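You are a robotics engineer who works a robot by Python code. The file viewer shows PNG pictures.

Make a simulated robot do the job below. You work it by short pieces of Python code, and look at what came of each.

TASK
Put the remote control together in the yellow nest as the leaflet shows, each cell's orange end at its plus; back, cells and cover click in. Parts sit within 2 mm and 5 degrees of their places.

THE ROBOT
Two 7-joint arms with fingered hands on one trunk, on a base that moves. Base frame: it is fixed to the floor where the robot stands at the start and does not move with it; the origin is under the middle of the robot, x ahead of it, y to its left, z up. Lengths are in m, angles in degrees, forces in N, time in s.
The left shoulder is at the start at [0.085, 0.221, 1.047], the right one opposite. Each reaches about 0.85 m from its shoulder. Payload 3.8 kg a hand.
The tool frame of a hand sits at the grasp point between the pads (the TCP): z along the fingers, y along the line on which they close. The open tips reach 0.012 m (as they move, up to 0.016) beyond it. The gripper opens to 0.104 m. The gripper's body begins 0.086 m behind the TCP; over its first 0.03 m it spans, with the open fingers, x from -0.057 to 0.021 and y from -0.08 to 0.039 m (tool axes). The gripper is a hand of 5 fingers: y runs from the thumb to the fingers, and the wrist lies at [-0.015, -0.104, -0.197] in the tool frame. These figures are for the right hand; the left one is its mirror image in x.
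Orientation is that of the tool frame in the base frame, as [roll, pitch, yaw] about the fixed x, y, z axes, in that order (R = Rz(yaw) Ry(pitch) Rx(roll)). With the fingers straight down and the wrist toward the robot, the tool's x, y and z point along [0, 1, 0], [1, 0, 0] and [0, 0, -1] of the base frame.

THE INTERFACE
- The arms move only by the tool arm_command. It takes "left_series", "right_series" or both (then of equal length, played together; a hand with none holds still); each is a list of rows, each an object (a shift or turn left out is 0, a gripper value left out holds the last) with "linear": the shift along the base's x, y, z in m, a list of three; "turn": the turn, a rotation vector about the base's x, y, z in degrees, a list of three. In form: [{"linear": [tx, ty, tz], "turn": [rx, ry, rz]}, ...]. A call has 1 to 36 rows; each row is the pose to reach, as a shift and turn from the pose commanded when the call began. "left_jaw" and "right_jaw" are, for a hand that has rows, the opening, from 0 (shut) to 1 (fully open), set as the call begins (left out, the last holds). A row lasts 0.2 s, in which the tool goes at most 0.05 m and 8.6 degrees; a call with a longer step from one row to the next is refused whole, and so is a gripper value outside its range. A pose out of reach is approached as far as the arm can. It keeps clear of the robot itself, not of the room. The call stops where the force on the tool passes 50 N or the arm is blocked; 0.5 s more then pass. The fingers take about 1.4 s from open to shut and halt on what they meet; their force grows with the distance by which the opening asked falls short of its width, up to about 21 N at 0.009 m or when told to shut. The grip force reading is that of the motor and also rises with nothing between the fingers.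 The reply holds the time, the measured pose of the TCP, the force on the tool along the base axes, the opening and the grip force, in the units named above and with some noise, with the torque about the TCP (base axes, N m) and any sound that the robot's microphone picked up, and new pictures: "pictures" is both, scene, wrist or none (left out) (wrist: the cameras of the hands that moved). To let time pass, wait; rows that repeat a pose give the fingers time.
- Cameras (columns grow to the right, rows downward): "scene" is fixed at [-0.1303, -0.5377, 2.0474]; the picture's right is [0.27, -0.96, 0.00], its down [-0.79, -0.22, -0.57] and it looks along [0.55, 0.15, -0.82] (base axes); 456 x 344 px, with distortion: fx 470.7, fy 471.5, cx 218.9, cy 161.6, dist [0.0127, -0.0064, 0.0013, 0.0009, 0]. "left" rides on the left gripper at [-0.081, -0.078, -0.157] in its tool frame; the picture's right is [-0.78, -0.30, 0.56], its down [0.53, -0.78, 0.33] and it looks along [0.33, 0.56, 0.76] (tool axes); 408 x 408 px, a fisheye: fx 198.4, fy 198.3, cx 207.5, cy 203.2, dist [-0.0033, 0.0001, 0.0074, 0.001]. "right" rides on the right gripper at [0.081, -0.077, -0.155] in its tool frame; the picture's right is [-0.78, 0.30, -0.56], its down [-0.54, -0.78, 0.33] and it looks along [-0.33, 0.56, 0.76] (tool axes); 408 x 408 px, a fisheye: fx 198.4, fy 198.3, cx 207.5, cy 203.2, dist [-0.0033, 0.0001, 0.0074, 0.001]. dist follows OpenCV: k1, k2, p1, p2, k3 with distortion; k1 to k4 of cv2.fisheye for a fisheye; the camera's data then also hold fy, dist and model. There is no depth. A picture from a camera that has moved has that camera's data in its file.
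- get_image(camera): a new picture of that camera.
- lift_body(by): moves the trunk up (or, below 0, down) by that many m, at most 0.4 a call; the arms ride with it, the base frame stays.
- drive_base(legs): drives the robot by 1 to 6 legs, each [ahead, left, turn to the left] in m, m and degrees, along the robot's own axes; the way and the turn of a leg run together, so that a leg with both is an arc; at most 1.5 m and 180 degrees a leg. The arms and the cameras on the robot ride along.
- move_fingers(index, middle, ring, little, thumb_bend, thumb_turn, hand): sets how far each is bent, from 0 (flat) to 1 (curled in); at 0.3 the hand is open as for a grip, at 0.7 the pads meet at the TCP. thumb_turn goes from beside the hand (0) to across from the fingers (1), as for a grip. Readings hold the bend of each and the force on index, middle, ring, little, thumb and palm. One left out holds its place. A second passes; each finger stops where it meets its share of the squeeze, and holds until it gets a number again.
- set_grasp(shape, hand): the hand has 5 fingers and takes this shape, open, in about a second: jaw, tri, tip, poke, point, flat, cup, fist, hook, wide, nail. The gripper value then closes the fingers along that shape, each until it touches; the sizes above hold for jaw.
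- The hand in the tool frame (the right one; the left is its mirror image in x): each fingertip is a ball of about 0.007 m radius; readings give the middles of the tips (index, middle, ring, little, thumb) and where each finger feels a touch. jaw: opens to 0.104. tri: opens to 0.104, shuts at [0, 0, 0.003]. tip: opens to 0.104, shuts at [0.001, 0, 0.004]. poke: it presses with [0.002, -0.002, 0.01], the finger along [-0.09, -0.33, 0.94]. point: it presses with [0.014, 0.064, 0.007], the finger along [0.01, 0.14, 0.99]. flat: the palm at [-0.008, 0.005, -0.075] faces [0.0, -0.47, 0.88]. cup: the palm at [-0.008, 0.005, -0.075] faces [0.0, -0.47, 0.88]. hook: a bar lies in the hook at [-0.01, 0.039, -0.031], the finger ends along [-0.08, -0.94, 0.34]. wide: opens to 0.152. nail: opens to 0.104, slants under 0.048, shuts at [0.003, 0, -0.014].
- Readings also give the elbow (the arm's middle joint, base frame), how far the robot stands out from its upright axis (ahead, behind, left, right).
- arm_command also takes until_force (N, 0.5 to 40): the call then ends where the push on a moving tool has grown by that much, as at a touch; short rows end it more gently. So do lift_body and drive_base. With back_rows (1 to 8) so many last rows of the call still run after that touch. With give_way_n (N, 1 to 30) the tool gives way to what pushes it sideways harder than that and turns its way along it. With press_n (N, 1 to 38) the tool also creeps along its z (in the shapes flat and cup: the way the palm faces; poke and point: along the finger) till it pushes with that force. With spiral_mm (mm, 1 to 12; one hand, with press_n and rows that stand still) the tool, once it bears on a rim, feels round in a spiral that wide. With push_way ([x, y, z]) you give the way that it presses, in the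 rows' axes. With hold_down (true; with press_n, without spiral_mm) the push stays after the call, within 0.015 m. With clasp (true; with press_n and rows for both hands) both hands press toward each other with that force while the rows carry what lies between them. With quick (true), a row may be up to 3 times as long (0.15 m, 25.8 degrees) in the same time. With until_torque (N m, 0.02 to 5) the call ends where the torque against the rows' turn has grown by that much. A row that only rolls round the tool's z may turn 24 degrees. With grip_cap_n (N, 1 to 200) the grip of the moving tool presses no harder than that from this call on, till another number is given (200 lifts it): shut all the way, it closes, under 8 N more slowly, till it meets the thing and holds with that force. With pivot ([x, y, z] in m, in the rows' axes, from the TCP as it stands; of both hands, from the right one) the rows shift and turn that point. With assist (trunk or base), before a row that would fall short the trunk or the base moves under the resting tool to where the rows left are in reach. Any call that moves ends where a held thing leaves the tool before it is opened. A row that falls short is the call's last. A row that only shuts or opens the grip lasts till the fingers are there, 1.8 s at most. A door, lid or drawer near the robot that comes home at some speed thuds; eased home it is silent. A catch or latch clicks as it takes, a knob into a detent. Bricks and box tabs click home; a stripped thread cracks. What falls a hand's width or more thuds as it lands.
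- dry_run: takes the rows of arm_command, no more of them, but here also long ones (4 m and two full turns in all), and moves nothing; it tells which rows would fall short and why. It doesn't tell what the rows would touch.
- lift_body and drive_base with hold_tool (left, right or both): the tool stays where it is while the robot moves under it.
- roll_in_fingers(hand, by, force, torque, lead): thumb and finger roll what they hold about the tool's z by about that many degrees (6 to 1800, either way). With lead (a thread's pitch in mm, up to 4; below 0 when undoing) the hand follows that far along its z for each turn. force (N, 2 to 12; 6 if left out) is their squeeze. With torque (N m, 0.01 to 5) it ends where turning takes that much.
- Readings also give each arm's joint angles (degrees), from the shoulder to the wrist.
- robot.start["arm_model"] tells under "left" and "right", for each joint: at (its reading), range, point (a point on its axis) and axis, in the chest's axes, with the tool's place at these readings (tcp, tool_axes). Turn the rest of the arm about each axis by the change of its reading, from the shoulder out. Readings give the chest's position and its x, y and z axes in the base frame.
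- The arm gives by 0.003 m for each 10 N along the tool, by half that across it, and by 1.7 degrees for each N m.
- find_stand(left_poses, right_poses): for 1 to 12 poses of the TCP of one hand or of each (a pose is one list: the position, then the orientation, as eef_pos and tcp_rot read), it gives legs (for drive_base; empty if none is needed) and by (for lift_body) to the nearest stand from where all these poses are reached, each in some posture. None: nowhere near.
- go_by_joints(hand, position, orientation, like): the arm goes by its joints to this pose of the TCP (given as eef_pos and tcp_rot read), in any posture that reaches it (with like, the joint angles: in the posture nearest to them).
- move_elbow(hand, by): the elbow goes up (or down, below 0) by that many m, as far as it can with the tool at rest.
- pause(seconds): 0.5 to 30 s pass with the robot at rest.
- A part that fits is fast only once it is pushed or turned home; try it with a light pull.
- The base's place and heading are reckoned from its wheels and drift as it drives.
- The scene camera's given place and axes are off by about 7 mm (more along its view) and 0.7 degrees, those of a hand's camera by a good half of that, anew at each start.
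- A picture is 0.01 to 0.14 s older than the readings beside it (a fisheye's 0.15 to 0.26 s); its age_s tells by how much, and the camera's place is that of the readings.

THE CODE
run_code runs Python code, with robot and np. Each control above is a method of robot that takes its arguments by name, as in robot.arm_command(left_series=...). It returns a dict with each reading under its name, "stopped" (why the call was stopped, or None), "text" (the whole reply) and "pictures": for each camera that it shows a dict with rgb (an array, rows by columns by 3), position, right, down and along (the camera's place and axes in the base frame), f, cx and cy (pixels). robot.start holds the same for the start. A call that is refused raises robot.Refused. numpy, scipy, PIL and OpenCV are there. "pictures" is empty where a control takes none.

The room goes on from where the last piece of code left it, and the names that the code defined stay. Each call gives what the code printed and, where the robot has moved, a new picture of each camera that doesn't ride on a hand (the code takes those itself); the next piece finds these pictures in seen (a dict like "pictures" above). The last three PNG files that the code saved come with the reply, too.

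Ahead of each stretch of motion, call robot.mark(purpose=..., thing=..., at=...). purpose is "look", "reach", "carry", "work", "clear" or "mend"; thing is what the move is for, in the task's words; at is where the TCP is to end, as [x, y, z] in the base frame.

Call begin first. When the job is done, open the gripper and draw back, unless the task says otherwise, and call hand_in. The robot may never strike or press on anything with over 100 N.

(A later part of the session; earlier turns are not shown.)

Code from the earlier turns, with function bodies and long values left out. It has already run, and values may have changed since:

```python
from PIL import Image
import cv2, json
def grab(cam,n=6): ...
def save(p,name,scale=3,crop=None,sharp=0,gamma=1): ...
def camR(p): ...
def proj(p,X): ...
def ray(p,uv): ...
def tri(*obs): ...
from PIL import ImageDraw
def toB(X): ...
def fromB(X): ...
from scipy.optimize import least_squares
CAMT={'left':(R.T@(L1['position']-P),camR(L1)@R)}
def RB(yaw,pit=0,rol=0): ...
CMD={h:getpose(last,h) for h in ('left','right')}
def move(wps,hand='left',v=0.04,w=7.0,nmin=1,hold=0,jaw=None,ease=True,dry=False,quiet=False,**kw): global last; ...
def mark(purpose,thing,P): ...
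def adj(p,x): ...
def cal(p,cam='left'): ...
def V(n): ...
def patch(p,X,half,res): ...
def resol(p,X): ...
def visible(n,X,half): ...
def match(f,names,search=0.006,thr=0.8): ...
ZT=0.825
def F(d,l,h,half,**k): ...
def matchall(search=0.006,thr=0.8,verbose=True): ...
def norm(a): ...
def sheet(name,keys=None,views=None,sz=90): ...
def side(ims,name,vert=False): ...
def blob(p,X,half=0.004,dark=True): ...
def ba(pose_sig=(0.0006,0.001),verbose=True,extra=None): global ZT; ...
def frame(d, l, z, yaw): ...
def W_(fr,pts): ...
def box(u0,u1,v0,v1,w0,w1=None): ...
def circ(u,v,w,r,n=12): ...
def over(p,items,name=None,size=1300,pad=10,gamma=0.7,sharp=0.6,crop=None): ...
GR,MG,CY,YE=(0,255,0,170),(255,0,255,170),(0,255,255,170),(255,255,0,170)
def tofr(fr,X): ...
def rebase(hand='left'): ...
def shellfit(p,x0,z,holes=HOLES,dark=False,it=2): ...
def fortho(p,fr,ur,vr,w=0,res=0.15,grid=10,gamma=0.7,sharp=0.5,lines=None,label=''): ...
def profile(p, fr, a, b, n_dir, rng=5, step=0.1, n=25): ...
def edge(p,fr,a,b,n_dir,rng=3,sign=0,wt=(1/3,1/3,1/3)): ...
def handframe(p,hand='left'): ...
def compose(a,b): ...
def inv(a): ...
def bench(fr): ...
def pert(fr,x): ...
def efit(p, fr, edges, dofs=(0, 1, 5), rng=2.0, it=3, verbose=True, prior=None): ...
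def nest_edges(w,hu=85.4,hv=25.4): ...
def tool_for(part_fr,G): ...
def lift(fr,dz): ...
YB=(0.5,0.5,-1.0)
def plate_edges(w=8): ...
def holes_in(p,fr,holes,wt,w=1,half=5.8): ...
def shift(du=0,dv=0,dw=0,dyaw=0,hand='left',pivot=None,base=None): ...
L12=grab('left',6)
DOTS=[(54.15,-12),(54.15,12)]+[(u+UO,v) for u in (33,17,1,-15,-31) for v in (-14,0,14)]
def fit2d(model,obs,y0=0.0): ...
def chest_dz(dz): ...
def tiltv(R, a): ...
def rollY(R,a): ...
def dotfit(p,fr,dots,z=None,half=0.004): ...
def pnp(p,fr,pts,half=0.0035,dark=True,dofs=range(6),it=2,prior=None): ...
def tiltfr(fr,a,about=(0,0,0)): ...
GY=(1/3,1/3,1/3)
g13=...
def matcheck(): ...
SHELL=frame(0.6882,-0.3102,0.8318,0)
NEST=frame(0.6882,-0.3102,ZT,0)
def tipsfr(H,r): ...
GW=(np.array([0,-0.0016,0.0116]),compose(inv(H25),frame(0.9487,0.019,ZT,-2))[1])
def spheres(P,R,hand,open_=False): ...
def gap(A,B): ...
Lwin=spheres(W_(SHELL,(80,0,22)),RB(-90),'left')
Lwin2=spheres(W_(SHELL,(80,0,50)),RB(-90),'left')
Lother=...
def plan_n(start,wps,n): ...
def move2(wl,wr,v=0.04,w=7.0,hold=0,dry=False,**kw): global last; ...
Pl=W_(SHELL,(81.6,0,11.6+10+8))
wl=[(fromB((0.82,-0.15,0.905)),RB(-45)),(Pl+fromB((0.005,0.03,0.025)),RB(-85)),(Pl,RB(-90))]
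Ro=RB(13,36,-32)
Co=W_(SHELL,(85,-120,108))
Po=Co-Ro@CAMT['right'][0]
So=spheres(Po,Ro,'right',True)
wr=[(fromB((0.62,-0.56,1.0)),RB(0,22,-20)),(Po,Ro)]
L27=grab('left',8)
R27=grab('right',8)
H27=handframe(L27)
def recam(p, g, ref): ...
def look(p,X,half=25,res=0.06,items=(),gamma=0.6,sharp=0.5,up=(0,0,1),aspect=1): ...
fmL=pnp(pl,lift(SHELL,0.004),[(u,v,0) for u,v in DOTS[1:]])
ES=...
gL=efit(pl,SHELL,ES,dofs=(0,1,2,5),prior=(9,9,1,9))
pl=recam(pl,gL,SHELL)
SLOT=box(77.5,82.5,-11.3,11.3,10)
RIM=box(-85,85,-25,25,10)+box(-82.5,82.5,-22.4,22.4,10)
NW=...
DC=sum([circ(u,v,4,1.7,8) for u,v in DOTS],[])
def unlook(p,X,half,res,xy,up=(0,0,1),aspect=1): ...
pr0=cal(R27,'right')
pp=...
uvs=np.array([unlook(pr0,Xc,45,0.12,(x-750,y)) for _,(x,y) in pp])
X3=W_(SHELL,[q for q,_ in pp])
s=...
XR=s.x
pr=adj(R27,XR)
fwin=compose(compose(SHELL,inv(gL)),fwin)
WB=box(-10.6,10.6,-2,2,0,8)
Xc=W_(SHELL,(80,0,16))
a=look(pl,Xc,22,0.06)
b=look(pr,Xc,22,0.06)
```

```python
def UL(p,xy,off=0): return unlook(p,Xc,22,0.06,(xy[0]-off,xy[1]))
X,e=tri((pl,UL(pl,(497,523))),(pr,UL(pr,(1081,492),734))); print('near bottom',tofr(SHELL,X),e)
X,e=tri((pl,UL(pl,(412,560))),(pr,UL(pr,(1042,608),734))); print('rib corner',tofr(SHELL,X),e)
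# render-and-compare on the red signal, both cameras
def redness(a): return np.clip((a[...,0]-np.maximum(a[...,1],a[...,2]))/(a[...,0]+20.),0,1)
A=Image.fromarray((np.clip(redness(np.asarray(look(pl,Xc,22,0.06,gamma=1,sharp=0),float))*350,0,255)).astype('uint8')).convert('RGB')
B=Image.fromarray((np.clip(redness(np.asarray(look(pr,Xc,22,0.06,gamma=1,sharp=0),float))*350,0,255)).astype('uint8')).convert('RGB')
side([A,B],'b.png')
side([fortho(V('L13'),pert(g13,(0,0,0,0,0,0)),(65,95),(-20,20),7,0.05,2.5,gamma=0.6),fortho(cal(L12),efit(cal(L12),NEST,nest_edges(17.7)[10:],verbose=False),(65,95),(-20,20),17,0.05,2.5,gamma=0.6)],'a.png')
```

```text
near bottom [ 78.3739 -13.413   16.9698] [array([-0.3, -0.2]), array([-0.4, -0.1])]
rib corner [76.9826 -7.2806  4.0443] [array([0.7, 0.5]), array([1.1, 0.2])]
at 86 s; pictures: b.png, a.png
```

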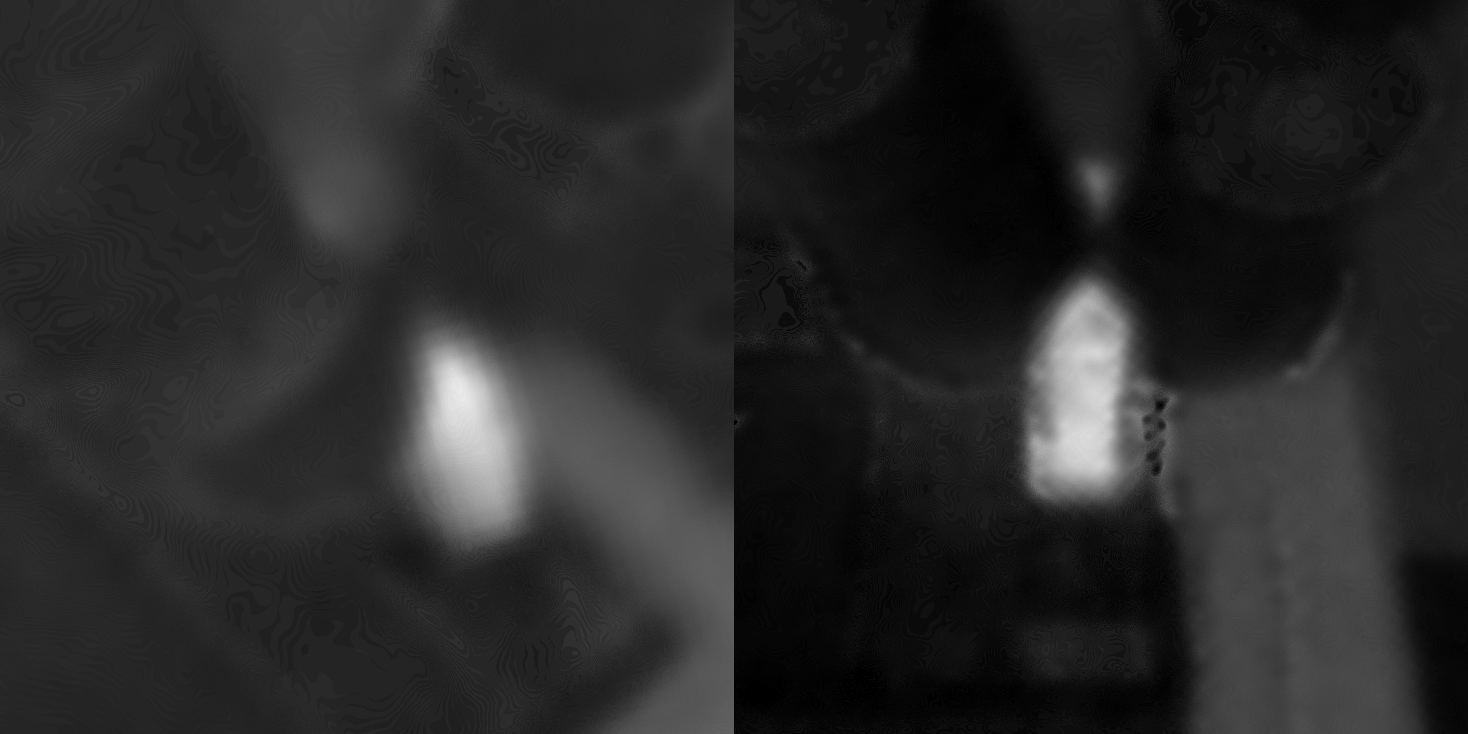

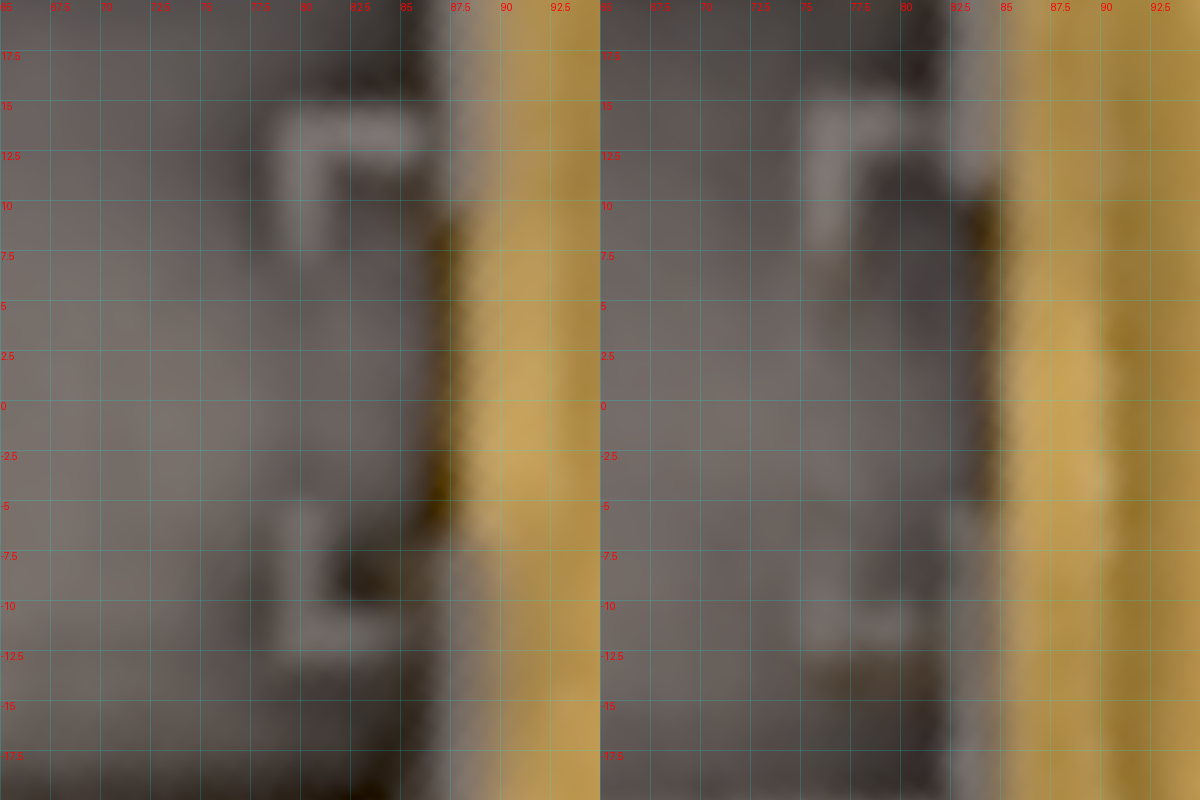

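```python
Lp=CMD['left']; pv=Lp[0]+Lp[1]@np.array([0,-0.002,0.011])
r=move([shift(0.7,1.1,-1.5,4.5,pivot=pv),shift(0.7,1.1,-4.5,4.5,pivot=pv)],v=0.002,w=2,ease=False,hold=3)
def wincheck(name='a.png'):
    L=grab('left',8); Rr=grab('right',8); p=cal(L)
    g=efit(p,gL,ES,dofs=(0,1,2,5),prior=(9,9,1,9),verbose=False); f=compose(compose(SHELL,inv(g)),compose(handframe(L),GW))
    print('shell',tofr(SHELL,g[0]),'win by hand',tofr(SHELL,f[0]),'rcam moved',(Rr['position']-R27['position'])*1000)
    pl_=recam(p,g,SHELL); pr_=dict(pr); pr_['rgb']=Rr['rgb']
    Xc=W_(SHELL,(80,0,12)); S7=box(77.6,82.5,-11,11,7)
    side([look(pl_,Xc,22,0.06,[(SHELL,S7,GR)]),look(pr_,Xc,22,0.06,[(SHELL,S7,GR)])],name)
    side([look(pl_,Xc,22,0.06),look(pr_,Xc,22,0.06)],'b.png')
    return pl_,pr_,f
pl2,pr2,f=wincheck()
```

```text
t 87.8 left B [ 0.6891 -0.3923  0.8556] rol/pit/yaw [ -0.6   0.1 -85.4] F [0.1, 0.1, -0.4] w 0.0002 gf 4.6 ff [5.7, 0.1, 0.0, 0.1, 5.7, 0.0] q [120.5, 9.5, -92.9, 85.5, 97.1, -52.9, 7.2] elb [0.6744 0.0436 1.048 ] stopped: None
   >> left_touch: [[-0.0018, 0.0002, 0.0042], -, -, -, [-0.0014, -0.005, 0.0038]]
   >> left joints allow a turn about the tool's z of: [70.0, -110.0]
shell [-0.8432 -1.9556  1.7873] win by hand [81.5364  0.5161 10.9633] rcam moved [0.  0.1 0. ]
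at 88 s; pictures: scene, a.png, b.png
```

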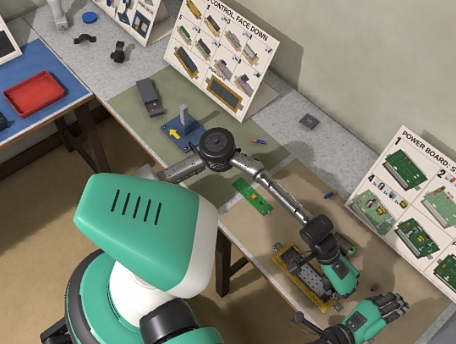

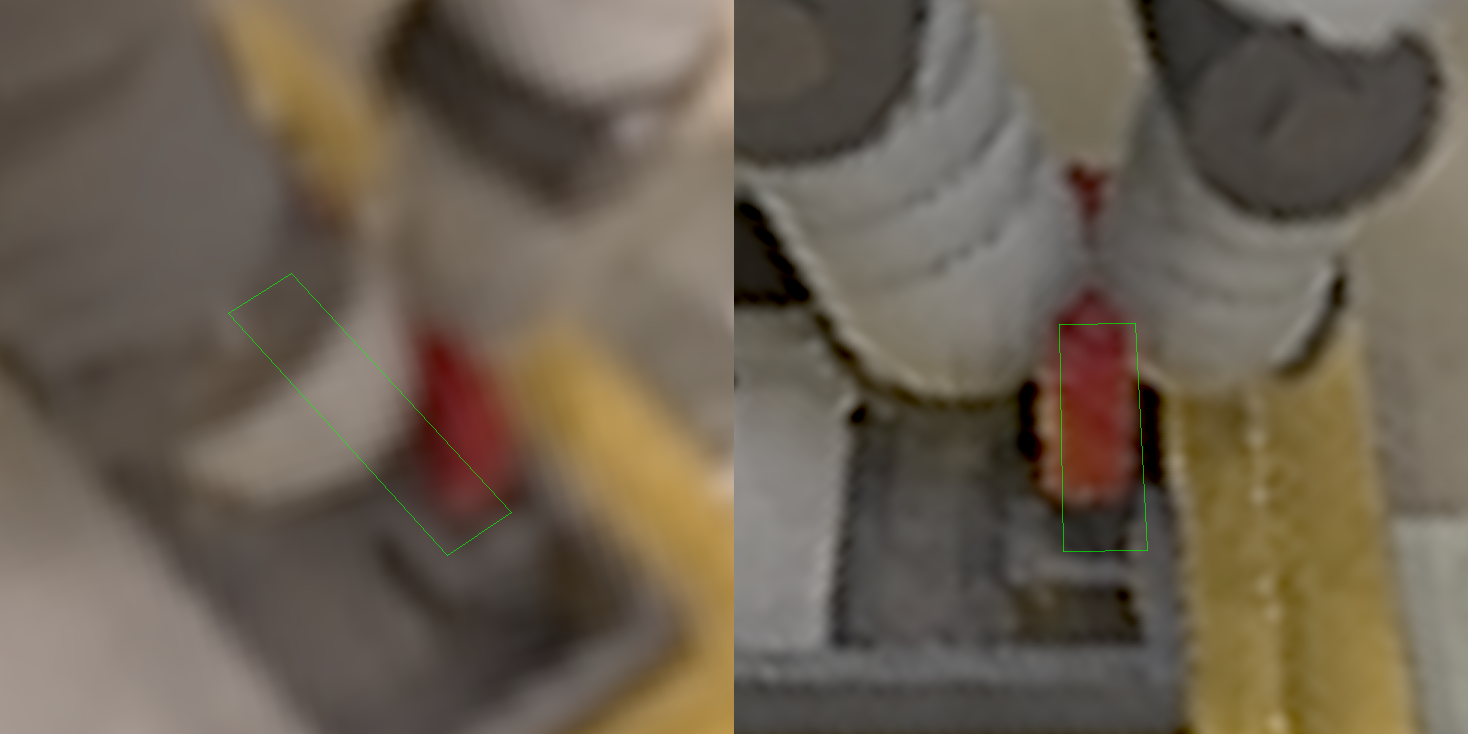

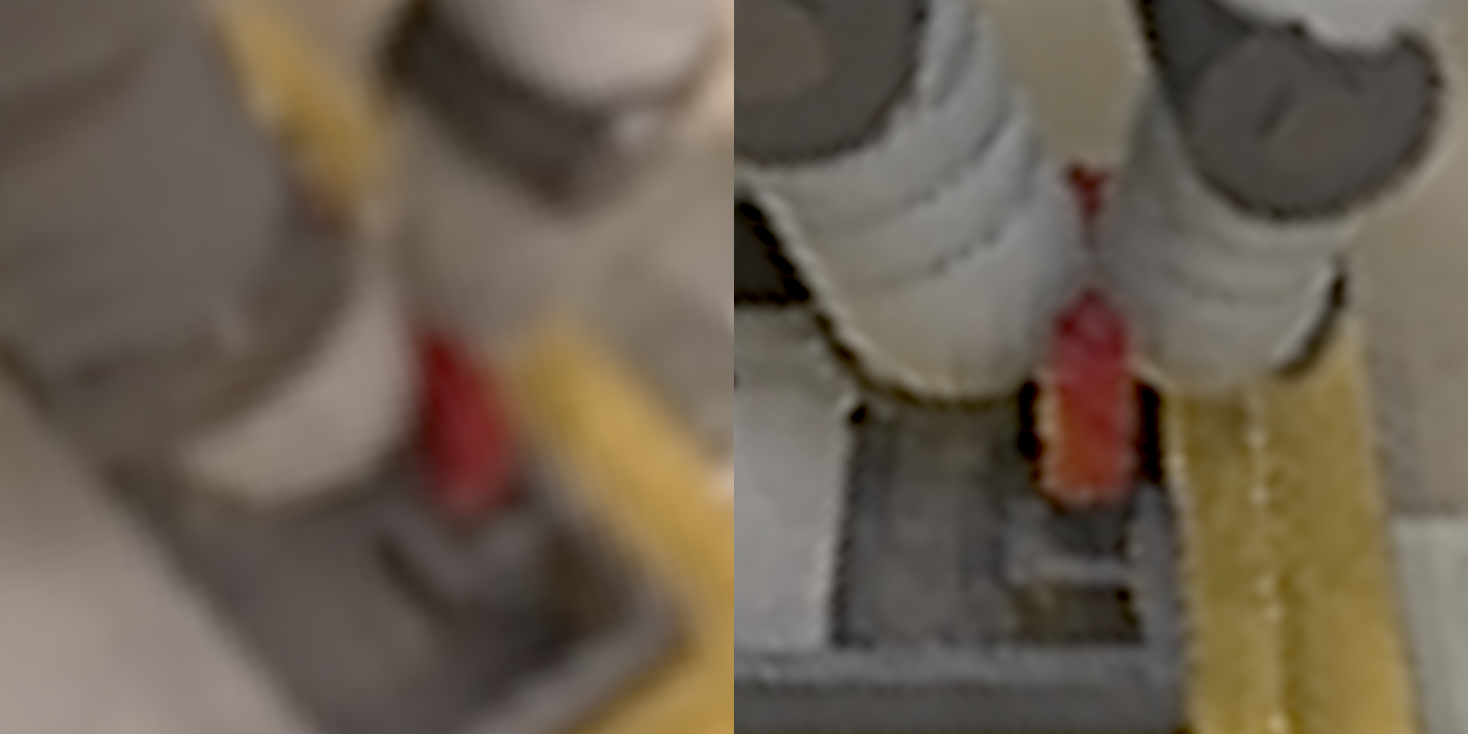

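```python
r=move([shift(0,-0.1,-7)],v=0.0008,ease=False,until_force=1.8)
pl2,pr2,f=wincheck()
```

```text
t 90.1 left B [ 0.688  -0.3943  0.8493] rol/pit/yaw [ -0.6   0.1 -85.4] F [-0.3, 0.0, 0.3] w 0.0002 gf 3.7 ff [5.7, 0.1, 0.0, 0.0, 5.8, 0.1] q [119.9, 9.4, -93.3, 85.6, 96.4, -52.3, 7.4] elb [0.675  0.0401 1.044 ] stopped: None
   >> left_touch: [[-0.0015, 0.0, 0.004], -, -, -, [-0.0004, -0.0049, 0.0041]]
   >> left joints allow a turn about the tool's z of: [70.0, -110.0]
shell [-0.5057 -0.5629  2.0501] win by hand [82.2285  0.5676  5.4186] rcam moved [0.  0.1 0. ]
at 90 s; pictures: scene, a.png, b.png
```

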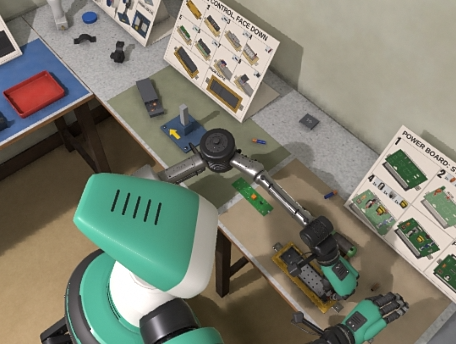

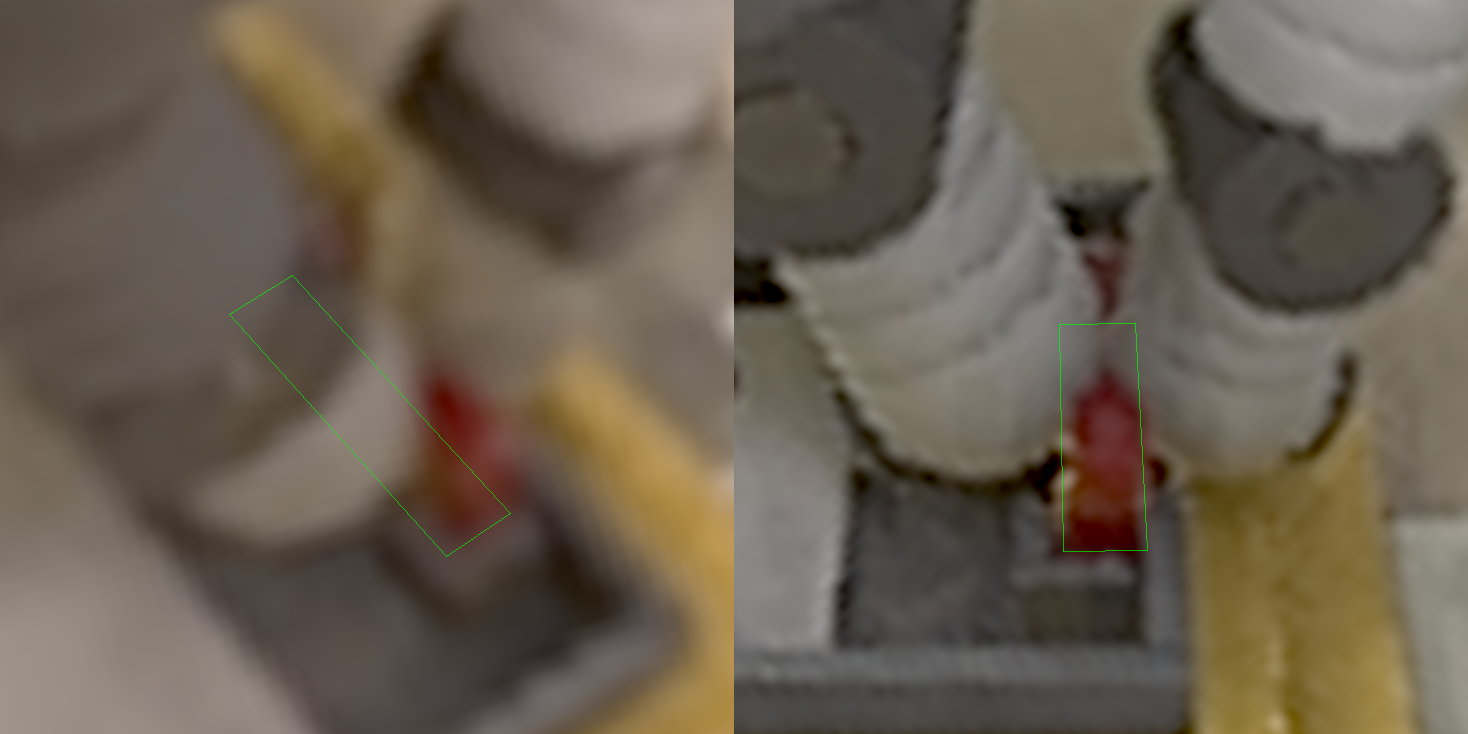

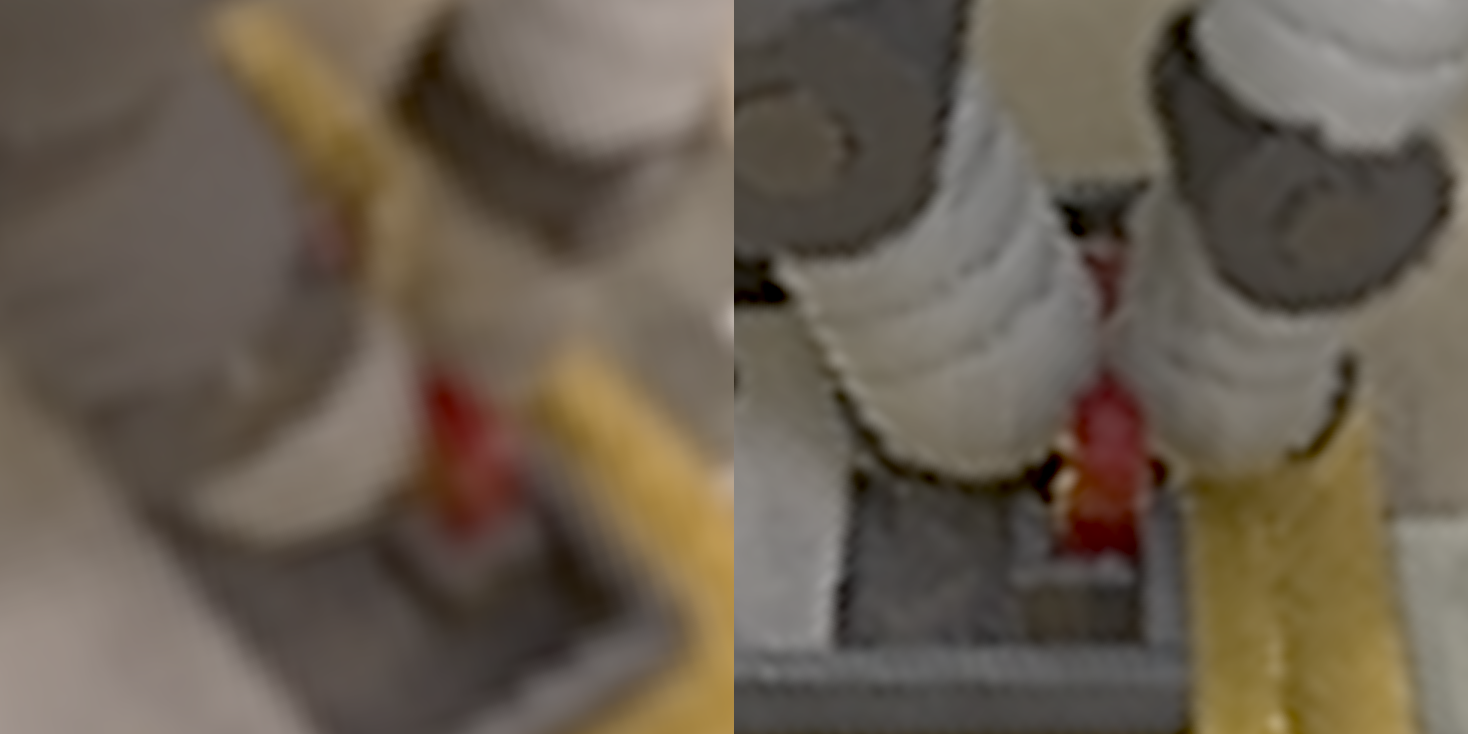

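```python
r=move([shift(-0.3,0,-3.5)],v=0.0008,ease=False,until_force=2)
mark('clear','red window',CMD['left'][0]+[0,0,0.03])
r=move([shift(0,0,0.3)],jaw=0.13,hold=2)
r=move([shift(0,0,12),shift(-8,0,32)],v=0.015,hold=1)
pl2,pr2,f=wincheck()
WS=box(77.9,82.3,-10.6,10.6,2,11); Xc=W_(SHELL,(80,0,12))
side([look(pl2,Xc,22,0.06,[(SHELL,WS,CY)]),look(pr2,Xc,22,0.06,[(SHELL,WS,CY)])],'a.png')
```

```text
t 91.6 left B [ 0.6879 -0.3937  0.8471] rol/pit/yaw [ -0.6   0.1 -85.4] F [-0.2, 0.9, 1.9] w 0.0002 gf 3.7 ff [6.8, 0.1, 0.0, 0.1, 6.0, 0.0] q [119.7, 9.4, -93.3, 85.6, 96.2, -52.2, 7.4] elb [0.6743 0.0419 1.0471] stopped: stopped in row 5 (left hand): the force on the tool changed by as much as was asked; the commanded pose now lies on the row's line, as far along as the tool got
   >> left_touch: [[-0.0005, 0.001, 0.0057], -, -, -, [-0.0009, -0.0058, 0.004]]
   >> left joints allow a turn about the tool's z of: [70.0, -110.0]
   >> stopped in row 5 (left hand): the force on the tool changed by as much as was asked; the commanded pose now lies on the row's line, as far along as the tool got
t 93.3 left B [ 0.6877 -0.3934  0.8475] rol/pit/yaw [ -0.6   0.1 -85.4] F [0.3, 0.6, -0.3] w 0.0149 gf 0.1 ff [0.1, 0.1, 0.0, 0.0, 0.0, 0.0] q [119.7, 9.5, -93.3, 85.7, 96.2, -52.3, 7.5] elb [0.6743 0.0419 1.0471] stopped: None
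   >> left joints allow a turn about the tool's z of: [70.0, -110.0]
t 94.7 left B [ 0.6882 -0.385   0.8808] rol/pit/yaw [ -0.6   0.1 -85.4] F [0.0, 1.0, 0.0] w 0.0149 gf 0.0 ff [0.0, 0.0, 0.0, 0.0, 0.0, 0.0] q [121.7, 10.9, -90.4, 86.4, 98.2, -55.7, 7.1] elb [0.6763 0.0506 1.0563] stopped: None
   >> left joints allow a turn about the tool's z of: [70.0, -120.0]
shell [ 0.2005 -0.1298  2.4839] win by hand [73.0877 -0.5323 34.5361] rcam moved [0.  0.1 0. ]
at 95 s; pictures: scene, b.png, a.png
```

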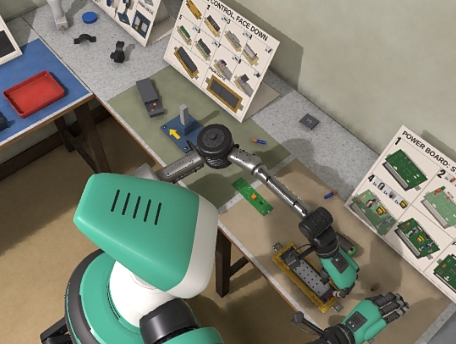

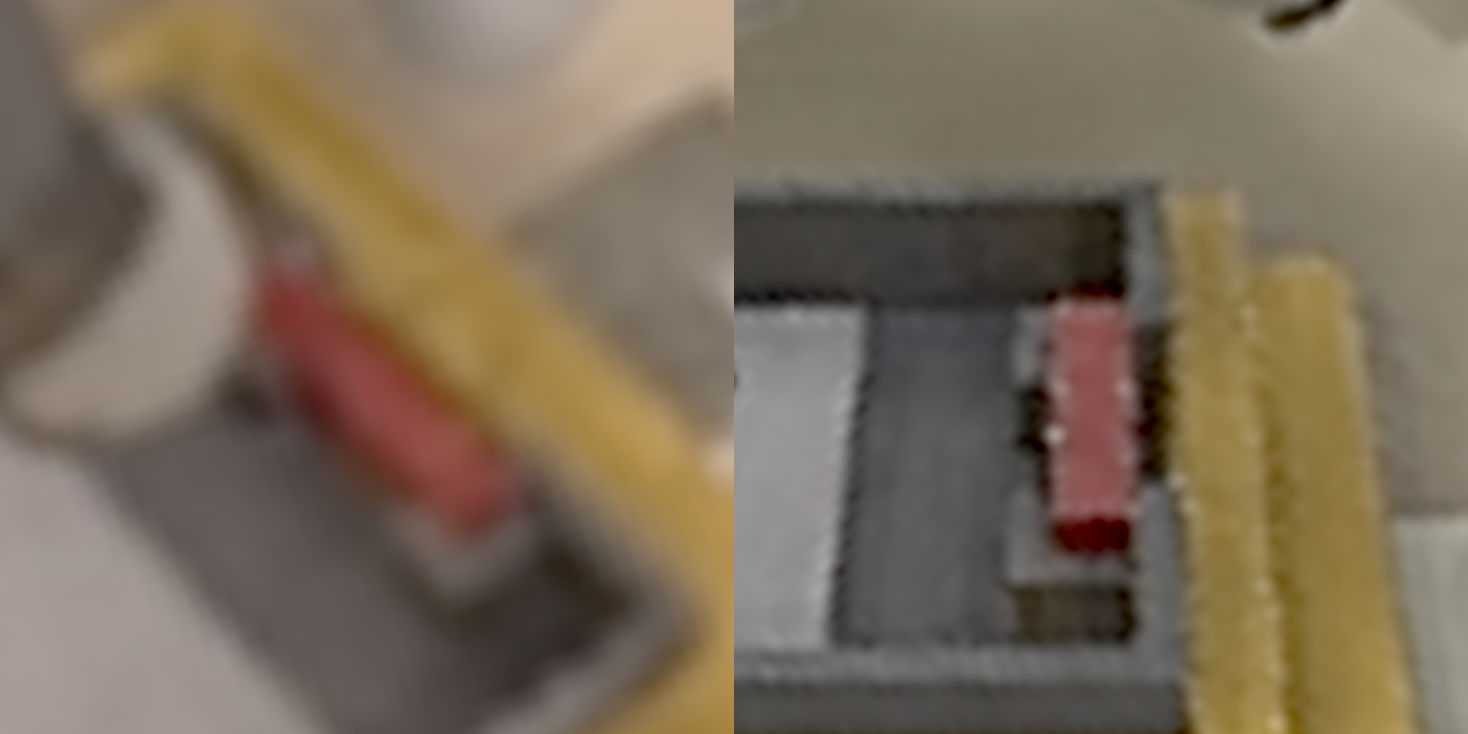

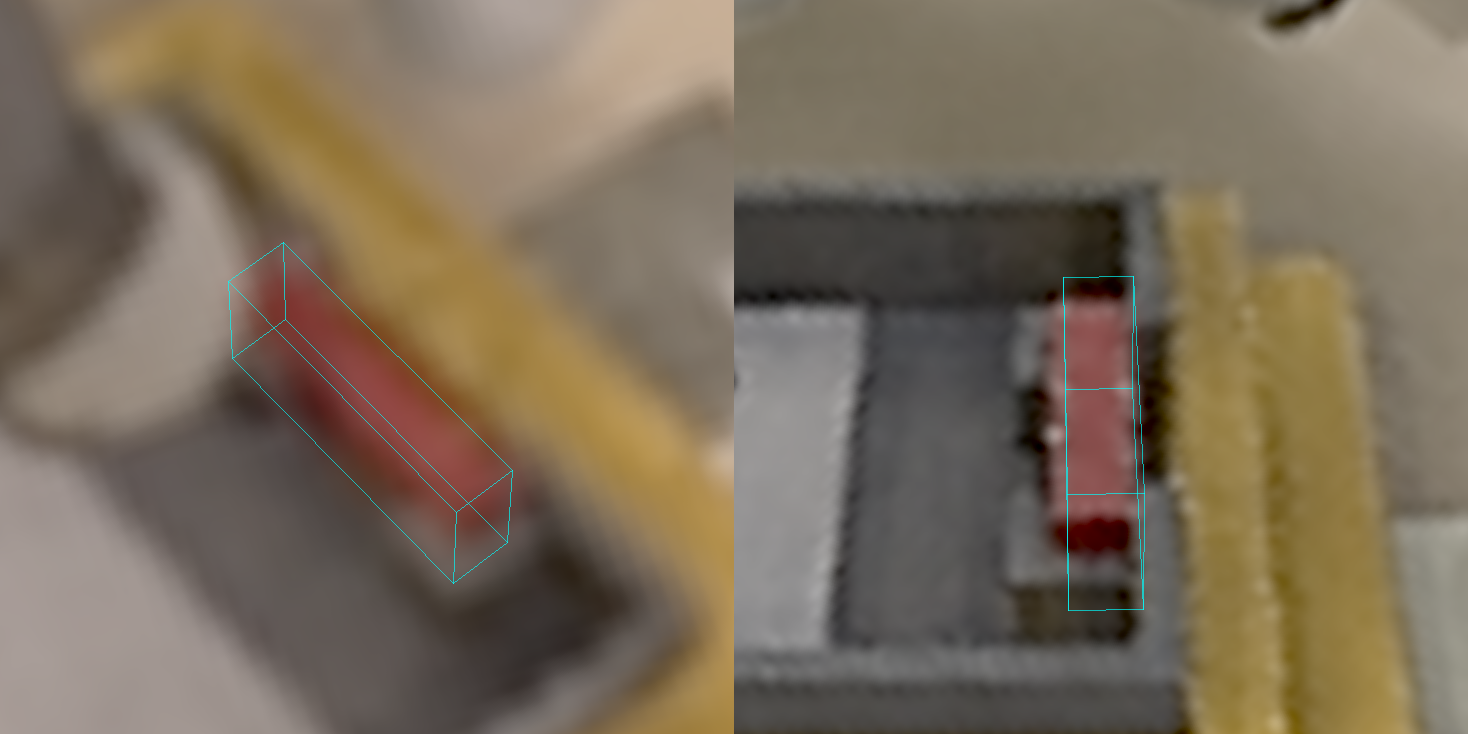

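```python
fb=frame(0.748,-0.03,ZT,0)
a=fortho(V('L14'),fb,(-80,85),(-28,28),1.6,0.11,5,gamma=0.8,label=str(tofr(fb,V('L14')['position']).round()))
b=fortho(V('L8'),fb,(-80,85),(-28,28),1.6,0.11,5,gamma=0.8,label=str(tofr(fb,V('L8')['position']).round()))
c=fortho(V('S'),fb,(-80,85),(-28,28),1.6,0.11,5,gamma=0.8,label=str(tofr(fb,V('S')['position']).round()))
side([a,b],'a.png',True); c.save('b.png')
```

```text
at 95 s; pictures: a.png, b.png
```

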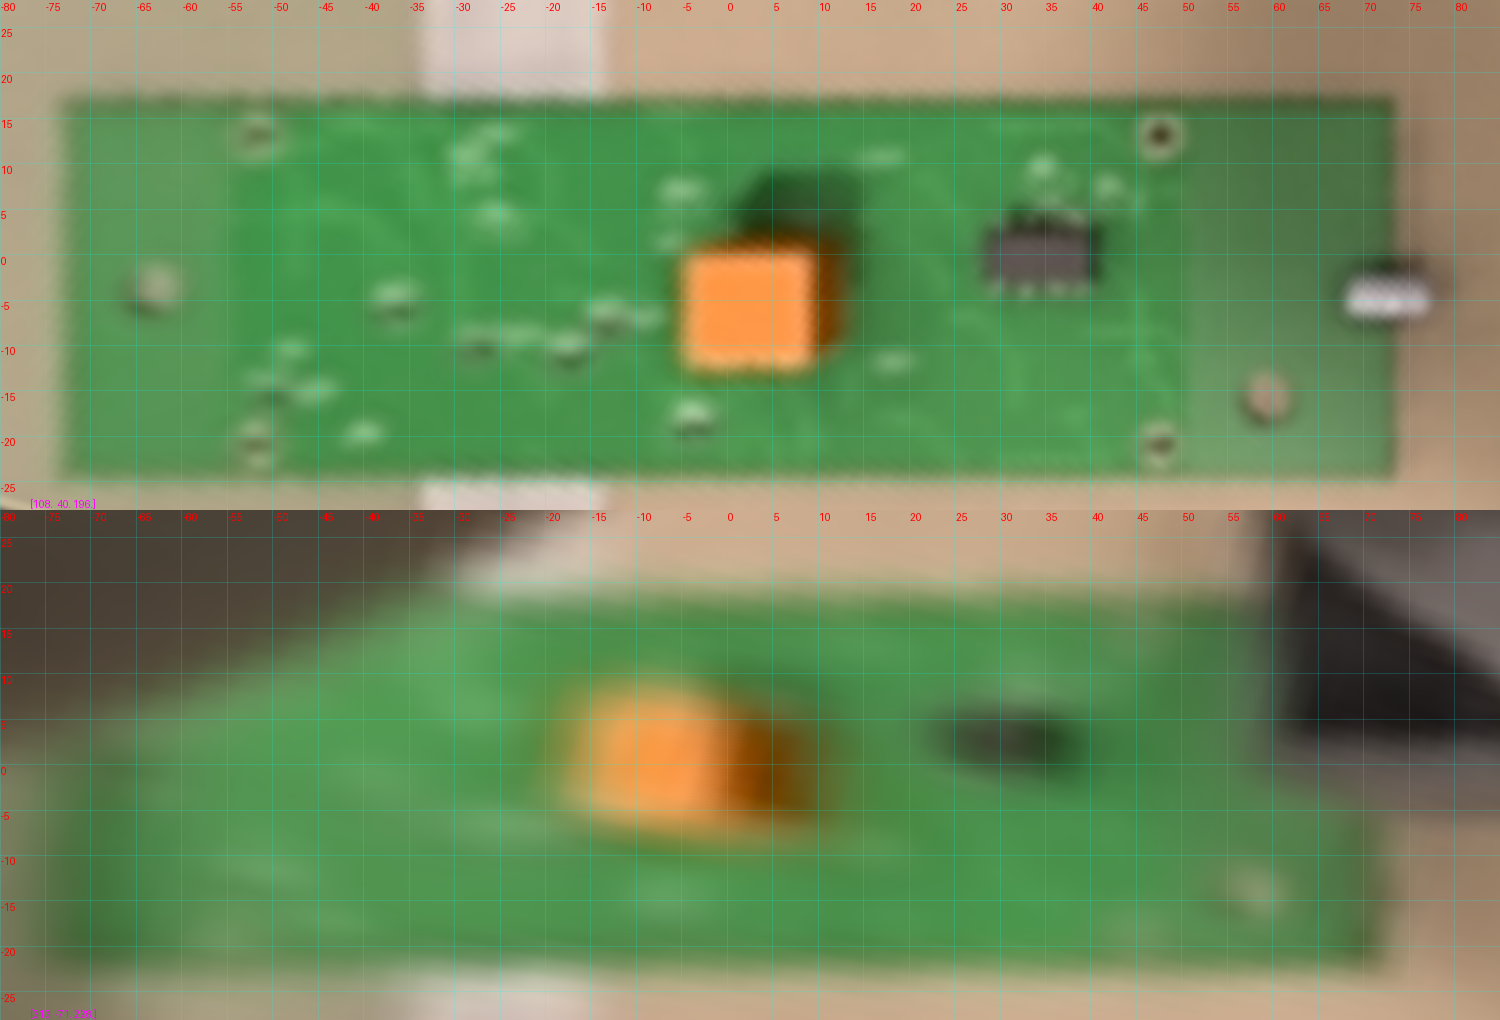

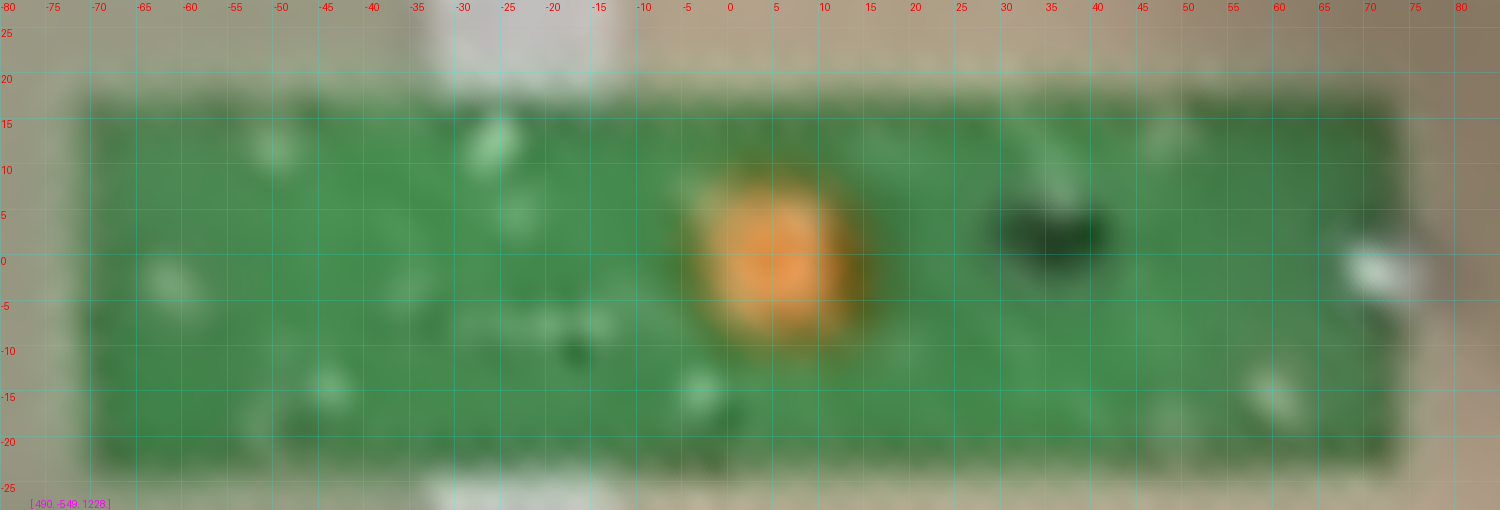

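```python
BOARD=frame(0.748-0.00375,-0.03-0.0051,ZT+0.0016,0)   # shell coordinates, on the board's top
Pb=W_(BOARD,(1.2,0,0)); rebase()
mark('reach','circuit board',np.r_[Pb[:2],0.835])
r=move([(fromB((0.71,-0.22,0.89)),RB(-88)),(np.r_[Pb[:2],0.872]+fromB((0,-0.015,0)),RB(-90)),(np.r_[Pb[:2],0.853],RB(-90))],jaw=0.2,hold=2); print(r['left_fingertips'])
L28=grab('left',8); H28=handframe(L28); p=cal(L28); print(toB(H28[0]))
BL_=box(-78.6,68.2,-21,21,0)+circ(-68.1,0,0,2.4)+circ(54.2,-12,0,2.4)+box(-5.4,7.8,-6,6,0,8.5)
over(p,[(BOARD,BL_,MG)]+tipsfr(H28,r),'a.png',size=1300);
```

```text
t 97.4 left B [ 0.7442 -0.0358  0.8544] rol/pit/yaw [  0.2  -0.1 -89.9] F [0.4, 0.2, -0.7] w 0.0208 gf 0.1 ff [0.1, 0.1, 0.0, 0.1, 0.0, 0.0] q [113.2, 74.0, -84.0, 117.7, 114.6, -66.1, -33.3] elb [0.5677 0.3326 1.0041] stopped: None
   >> left joints allow a turn about the tool's z of: [150.0, -200.0]
[[-0.0009, 0.0165, 0.004], [0.0093, -0.0039, -0.0469], [0.0253, -0.0068, -0.0556], [0.0355, -0.0084, -0.0622], [0.0007, -0.0175, 0.002]]
[ 0.7432 -0.0356  0.8543]
at 97 s; pictures: scene, a.png
```

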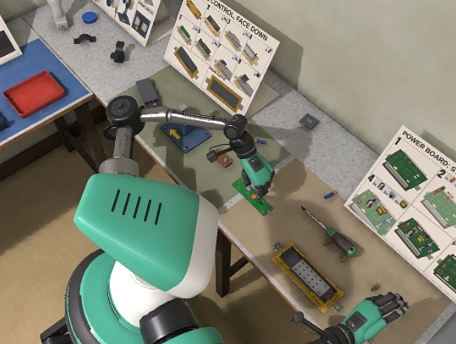

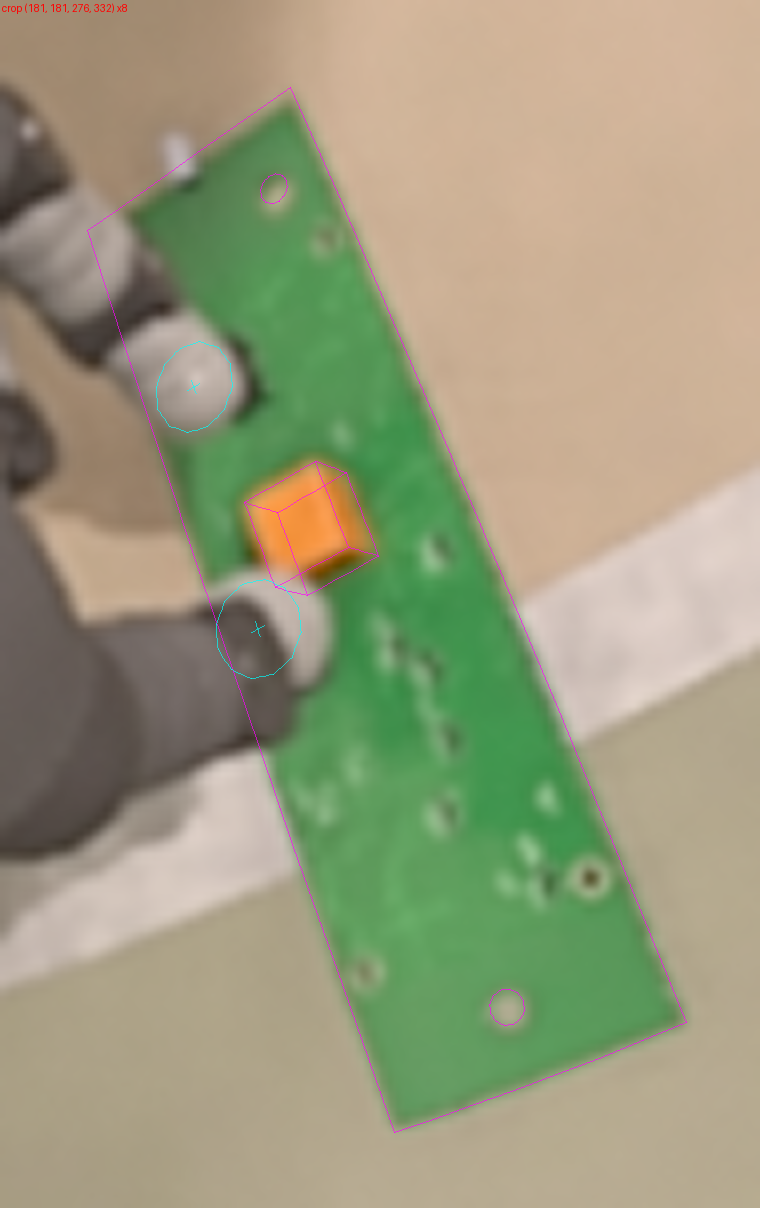

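```python
r=move([shift(0.3,0.6,-8),shift(0.3,0.6,-23)],v=0.004,ease=False,until_force=2)
r=move([shift(0,0,0.3)],jaw=0,grip_cap_n=6,hold=3); print(r['left_fingertips'])
mark('carry','circuit board',W_(SHELL,(1.2,0,18)))
r=move([shift(0,0,6),shift(12,-3,28)],v=0.01,hold=2); print(r['left_fingertips'])
L29=grab('left',8); H29=handframe(L29); p=cal(L29)
fb29=pert(BOARD,(12,-3,28,0,0,0))
over(p,[(fb29,BL_,MG)]+tipsfr(H29,r),'a.png',size=1300);
```

```text
t 99.3 left B [ 0.746  -0.0358  0.8335] rol/pit/yaw [  0.2  -0.1 -90. ] F [0.8, 0.1, 1.2] w 0.0231 gf 0.0 ff [0.2, 0.0, 0.0, 0.1, 0.9, 0.1] q [113.9, 74.2, -88.2, 118.0, 113.6, -63.2, -34.6] elb [0.5672 0.3352 1.0023] stopped: stopped in row 6 (left hand): the force on the tool changed by as much as was asked; the commanded pose now lies on the row's line, as far along as the tool got
   >> left_touch: [-, -, -, -, [-0.0031, -0.0218, 0.0113]]
   >> left joints allow a turn about the tool's z of: [150.0, -180.0]
   >> stopped in row 6 (left hand): the force on the tool changed by as much as was asked; the commanded pose now lies on the row's line, as far along as the tool got
t 100.6 left B [ 0.7455 -0.0369  0.8343] rol/pit/yaw [  0.2  -0.1 -90. ] F [-0.7, -0.5, 1.2] w 0.0105 gf 5.5 ff [5.7, 0.0, 0.0, 0.1, 5.7, 0.0] q [113.8, 74.2, -88.1, 118.0, 113.7, -63.3, -34.6] elb [0.5672 0.3352 1.0023] stopped: None
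   >> left_touch: [[-0.0015, 0.0071, 0.0044], -, -, -, [-0.0004, -0.006, 0.0038]]
   >> left joints allow a turn about the tool's z of: [150.0, -180.0]
[[-0.0009, 0.0126, 0.0047], [0.0091, -0.0029, -0.0511], [0.0252, -0.0074, -0.0591], [0.0356, -0.0079, -0.0652], [-0.0007, -0.0103, 0.0027]]
t 102.3 left B [ 0.7428 -0.0477  0.8621] rol/pit/yaw [  0.2  -0.1 -90. ] F [-0.5, 0.0, -0.4] w 0.009 gf 5.9 ff [5.4, 0.1, 0.1, 0.1, 5.4, 0.1] q [115.9, 71.7, -85.5, 117.3, 114.7, -66.0, -31.0] elb [0.5774 0.327  1.0101] stopped: None
   >> left_touch: [[-0.0007, 0.0072, 0.0045], -, -, -, [0.0002, -0.006, 0.0038]]
   >> left joints allow a turn about the tool's z of: [150.0, -200.0]
[[-0.0009, 0.0126, 0.0047], [0.0083, -0.0013, -0.0584], [0.025, -0.0044, -0.0647], [0.0368, -0.0059, -0.0704], [-0.0007, -0.0103, 0.0027]]
at 102 s; pictures: scene, a.png
```

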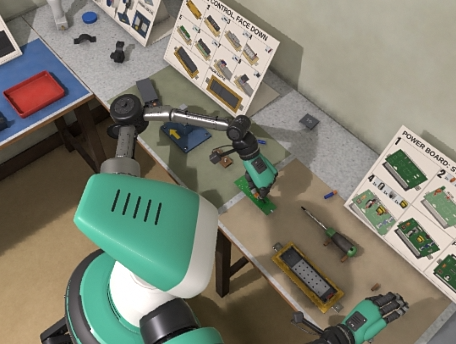

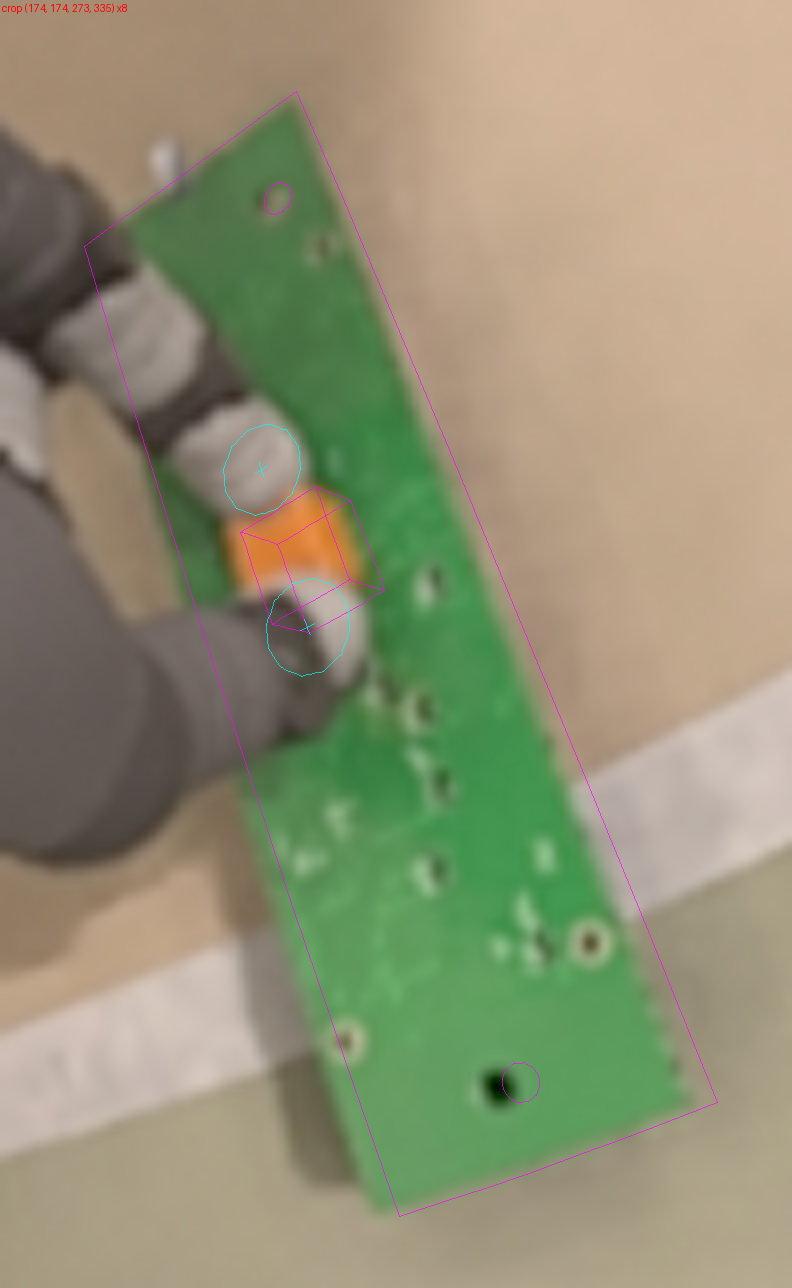

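```python
GN=(-1.0,1.0,0.0)
def board_edges(u0=-78.6,u1=68.2,h=21):
    E=[((a,-h,0),(a+22,-h,0),(0,-1,0),-1,GN) for a in (-76,-52,-28,-4,20,44)]
    E+=[((a,h,0),(a+20,h,0),(0,1,0),-1,GN) for a in (-76,-54)]
    E+=[((u0,-19,0),(u0,-1,0),(-1,0,0),-1,GN),((u0,1,0),(u0,19,0),(-1,0,0),-1,GN),((u1,-19,0),(u1,-5,0),(1,0,0),-1,GN)]
    return E
p28=cal(L28); b28=efit(p28,BOARD,board_edges(),dofs=(0,1,2,5),prior=(9,9,0.7,9)); print(tofr(BOARD,b28[0]),bench(b28))
def planept(p,fr,uv,w=0):
    r_=ray(p,uv)@fr[1]; o=tofr(fr,p['position']); return o+r_*(w-o[2])/r_[2]
def blob2(p,fr,q,half,wt):
    g=np.arange(-half,half+.01,0.15); A,B=np.meshgrid(g,g); uv=proj(p,W_(fr,np.stack([q[0]+A,q[1]+B,np.full(A.shape,q[2])],-1))).astype('float32')
    a=cv2.remap(p['rgb'].astype('float32'),uv[...,0],uv[...,1],cv2.INTER_CUBIC)@np.array(wt); w=np.clip(a-(np.median(a)+0.4*(a.max()-np.median(a))),0,None)
    n,lab=cv2.connectedComponents((w>0).astype('uint8')); w=w*(lab==lab[np.unravel_index(a.argmax(),a.shape)]); return (uv*w[...,None]).sum((0,1))/w.sum()
side([fortho(p28,b28,(-85,75),(-26,26),0,0.11,5,gamma=0.8),fortho(cal(L29),pert(fb29,(0.5,2,0,0,0,-0.6)),(-85,75),(-26,26),0,0.11,5,gamma=0.8)],'a.png',True)
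b29=efit(cal(L29),pert(fb29,(0.5,2,0,0,0,-0.6)),board_edges(),dofs=(0,1,2,3,4,5),prior=(9,9,1,3,3,9)); print(bench(b29),compose(inv(H29),b29)[0]*1000)
```

```text
res [0.16, -0.13, -0.21, -0.1, 0.02, 0.13, 0.04, -0.17, -0.03, 0.06, 0.03] str [-20.5, -23.4, -26.0, -25.8, -23.6, -19.7, -16.3, -18.0, -22.2, -20.6, -13.4]
[ 0.3487  1.3901 -2.8936] (array([ 0.7456, -0.0354,  0.8205]), 'tilt about u,v; yaw', array([ 0.  ,  0.  , -0.05]))
res [0.21, -0.09, -0.08, -0.08, 0.03, 0.04, 0.18, -0.19, 0.03, -0.02, 0.01] str [-23.7, -27.8, -27.7, -23.7, -17.6, -14.4, -15.4, -18.4, -24.8, -22.1, -10.7]
(array([ 0.7428, -0.0481,  0.852 ]), 'tilt about u,v; yaw', array([-1.14,  2.19,  0.04])) [ 0.1116 -0.6256 12.0916]
at 102 s; pictures: a.png
```

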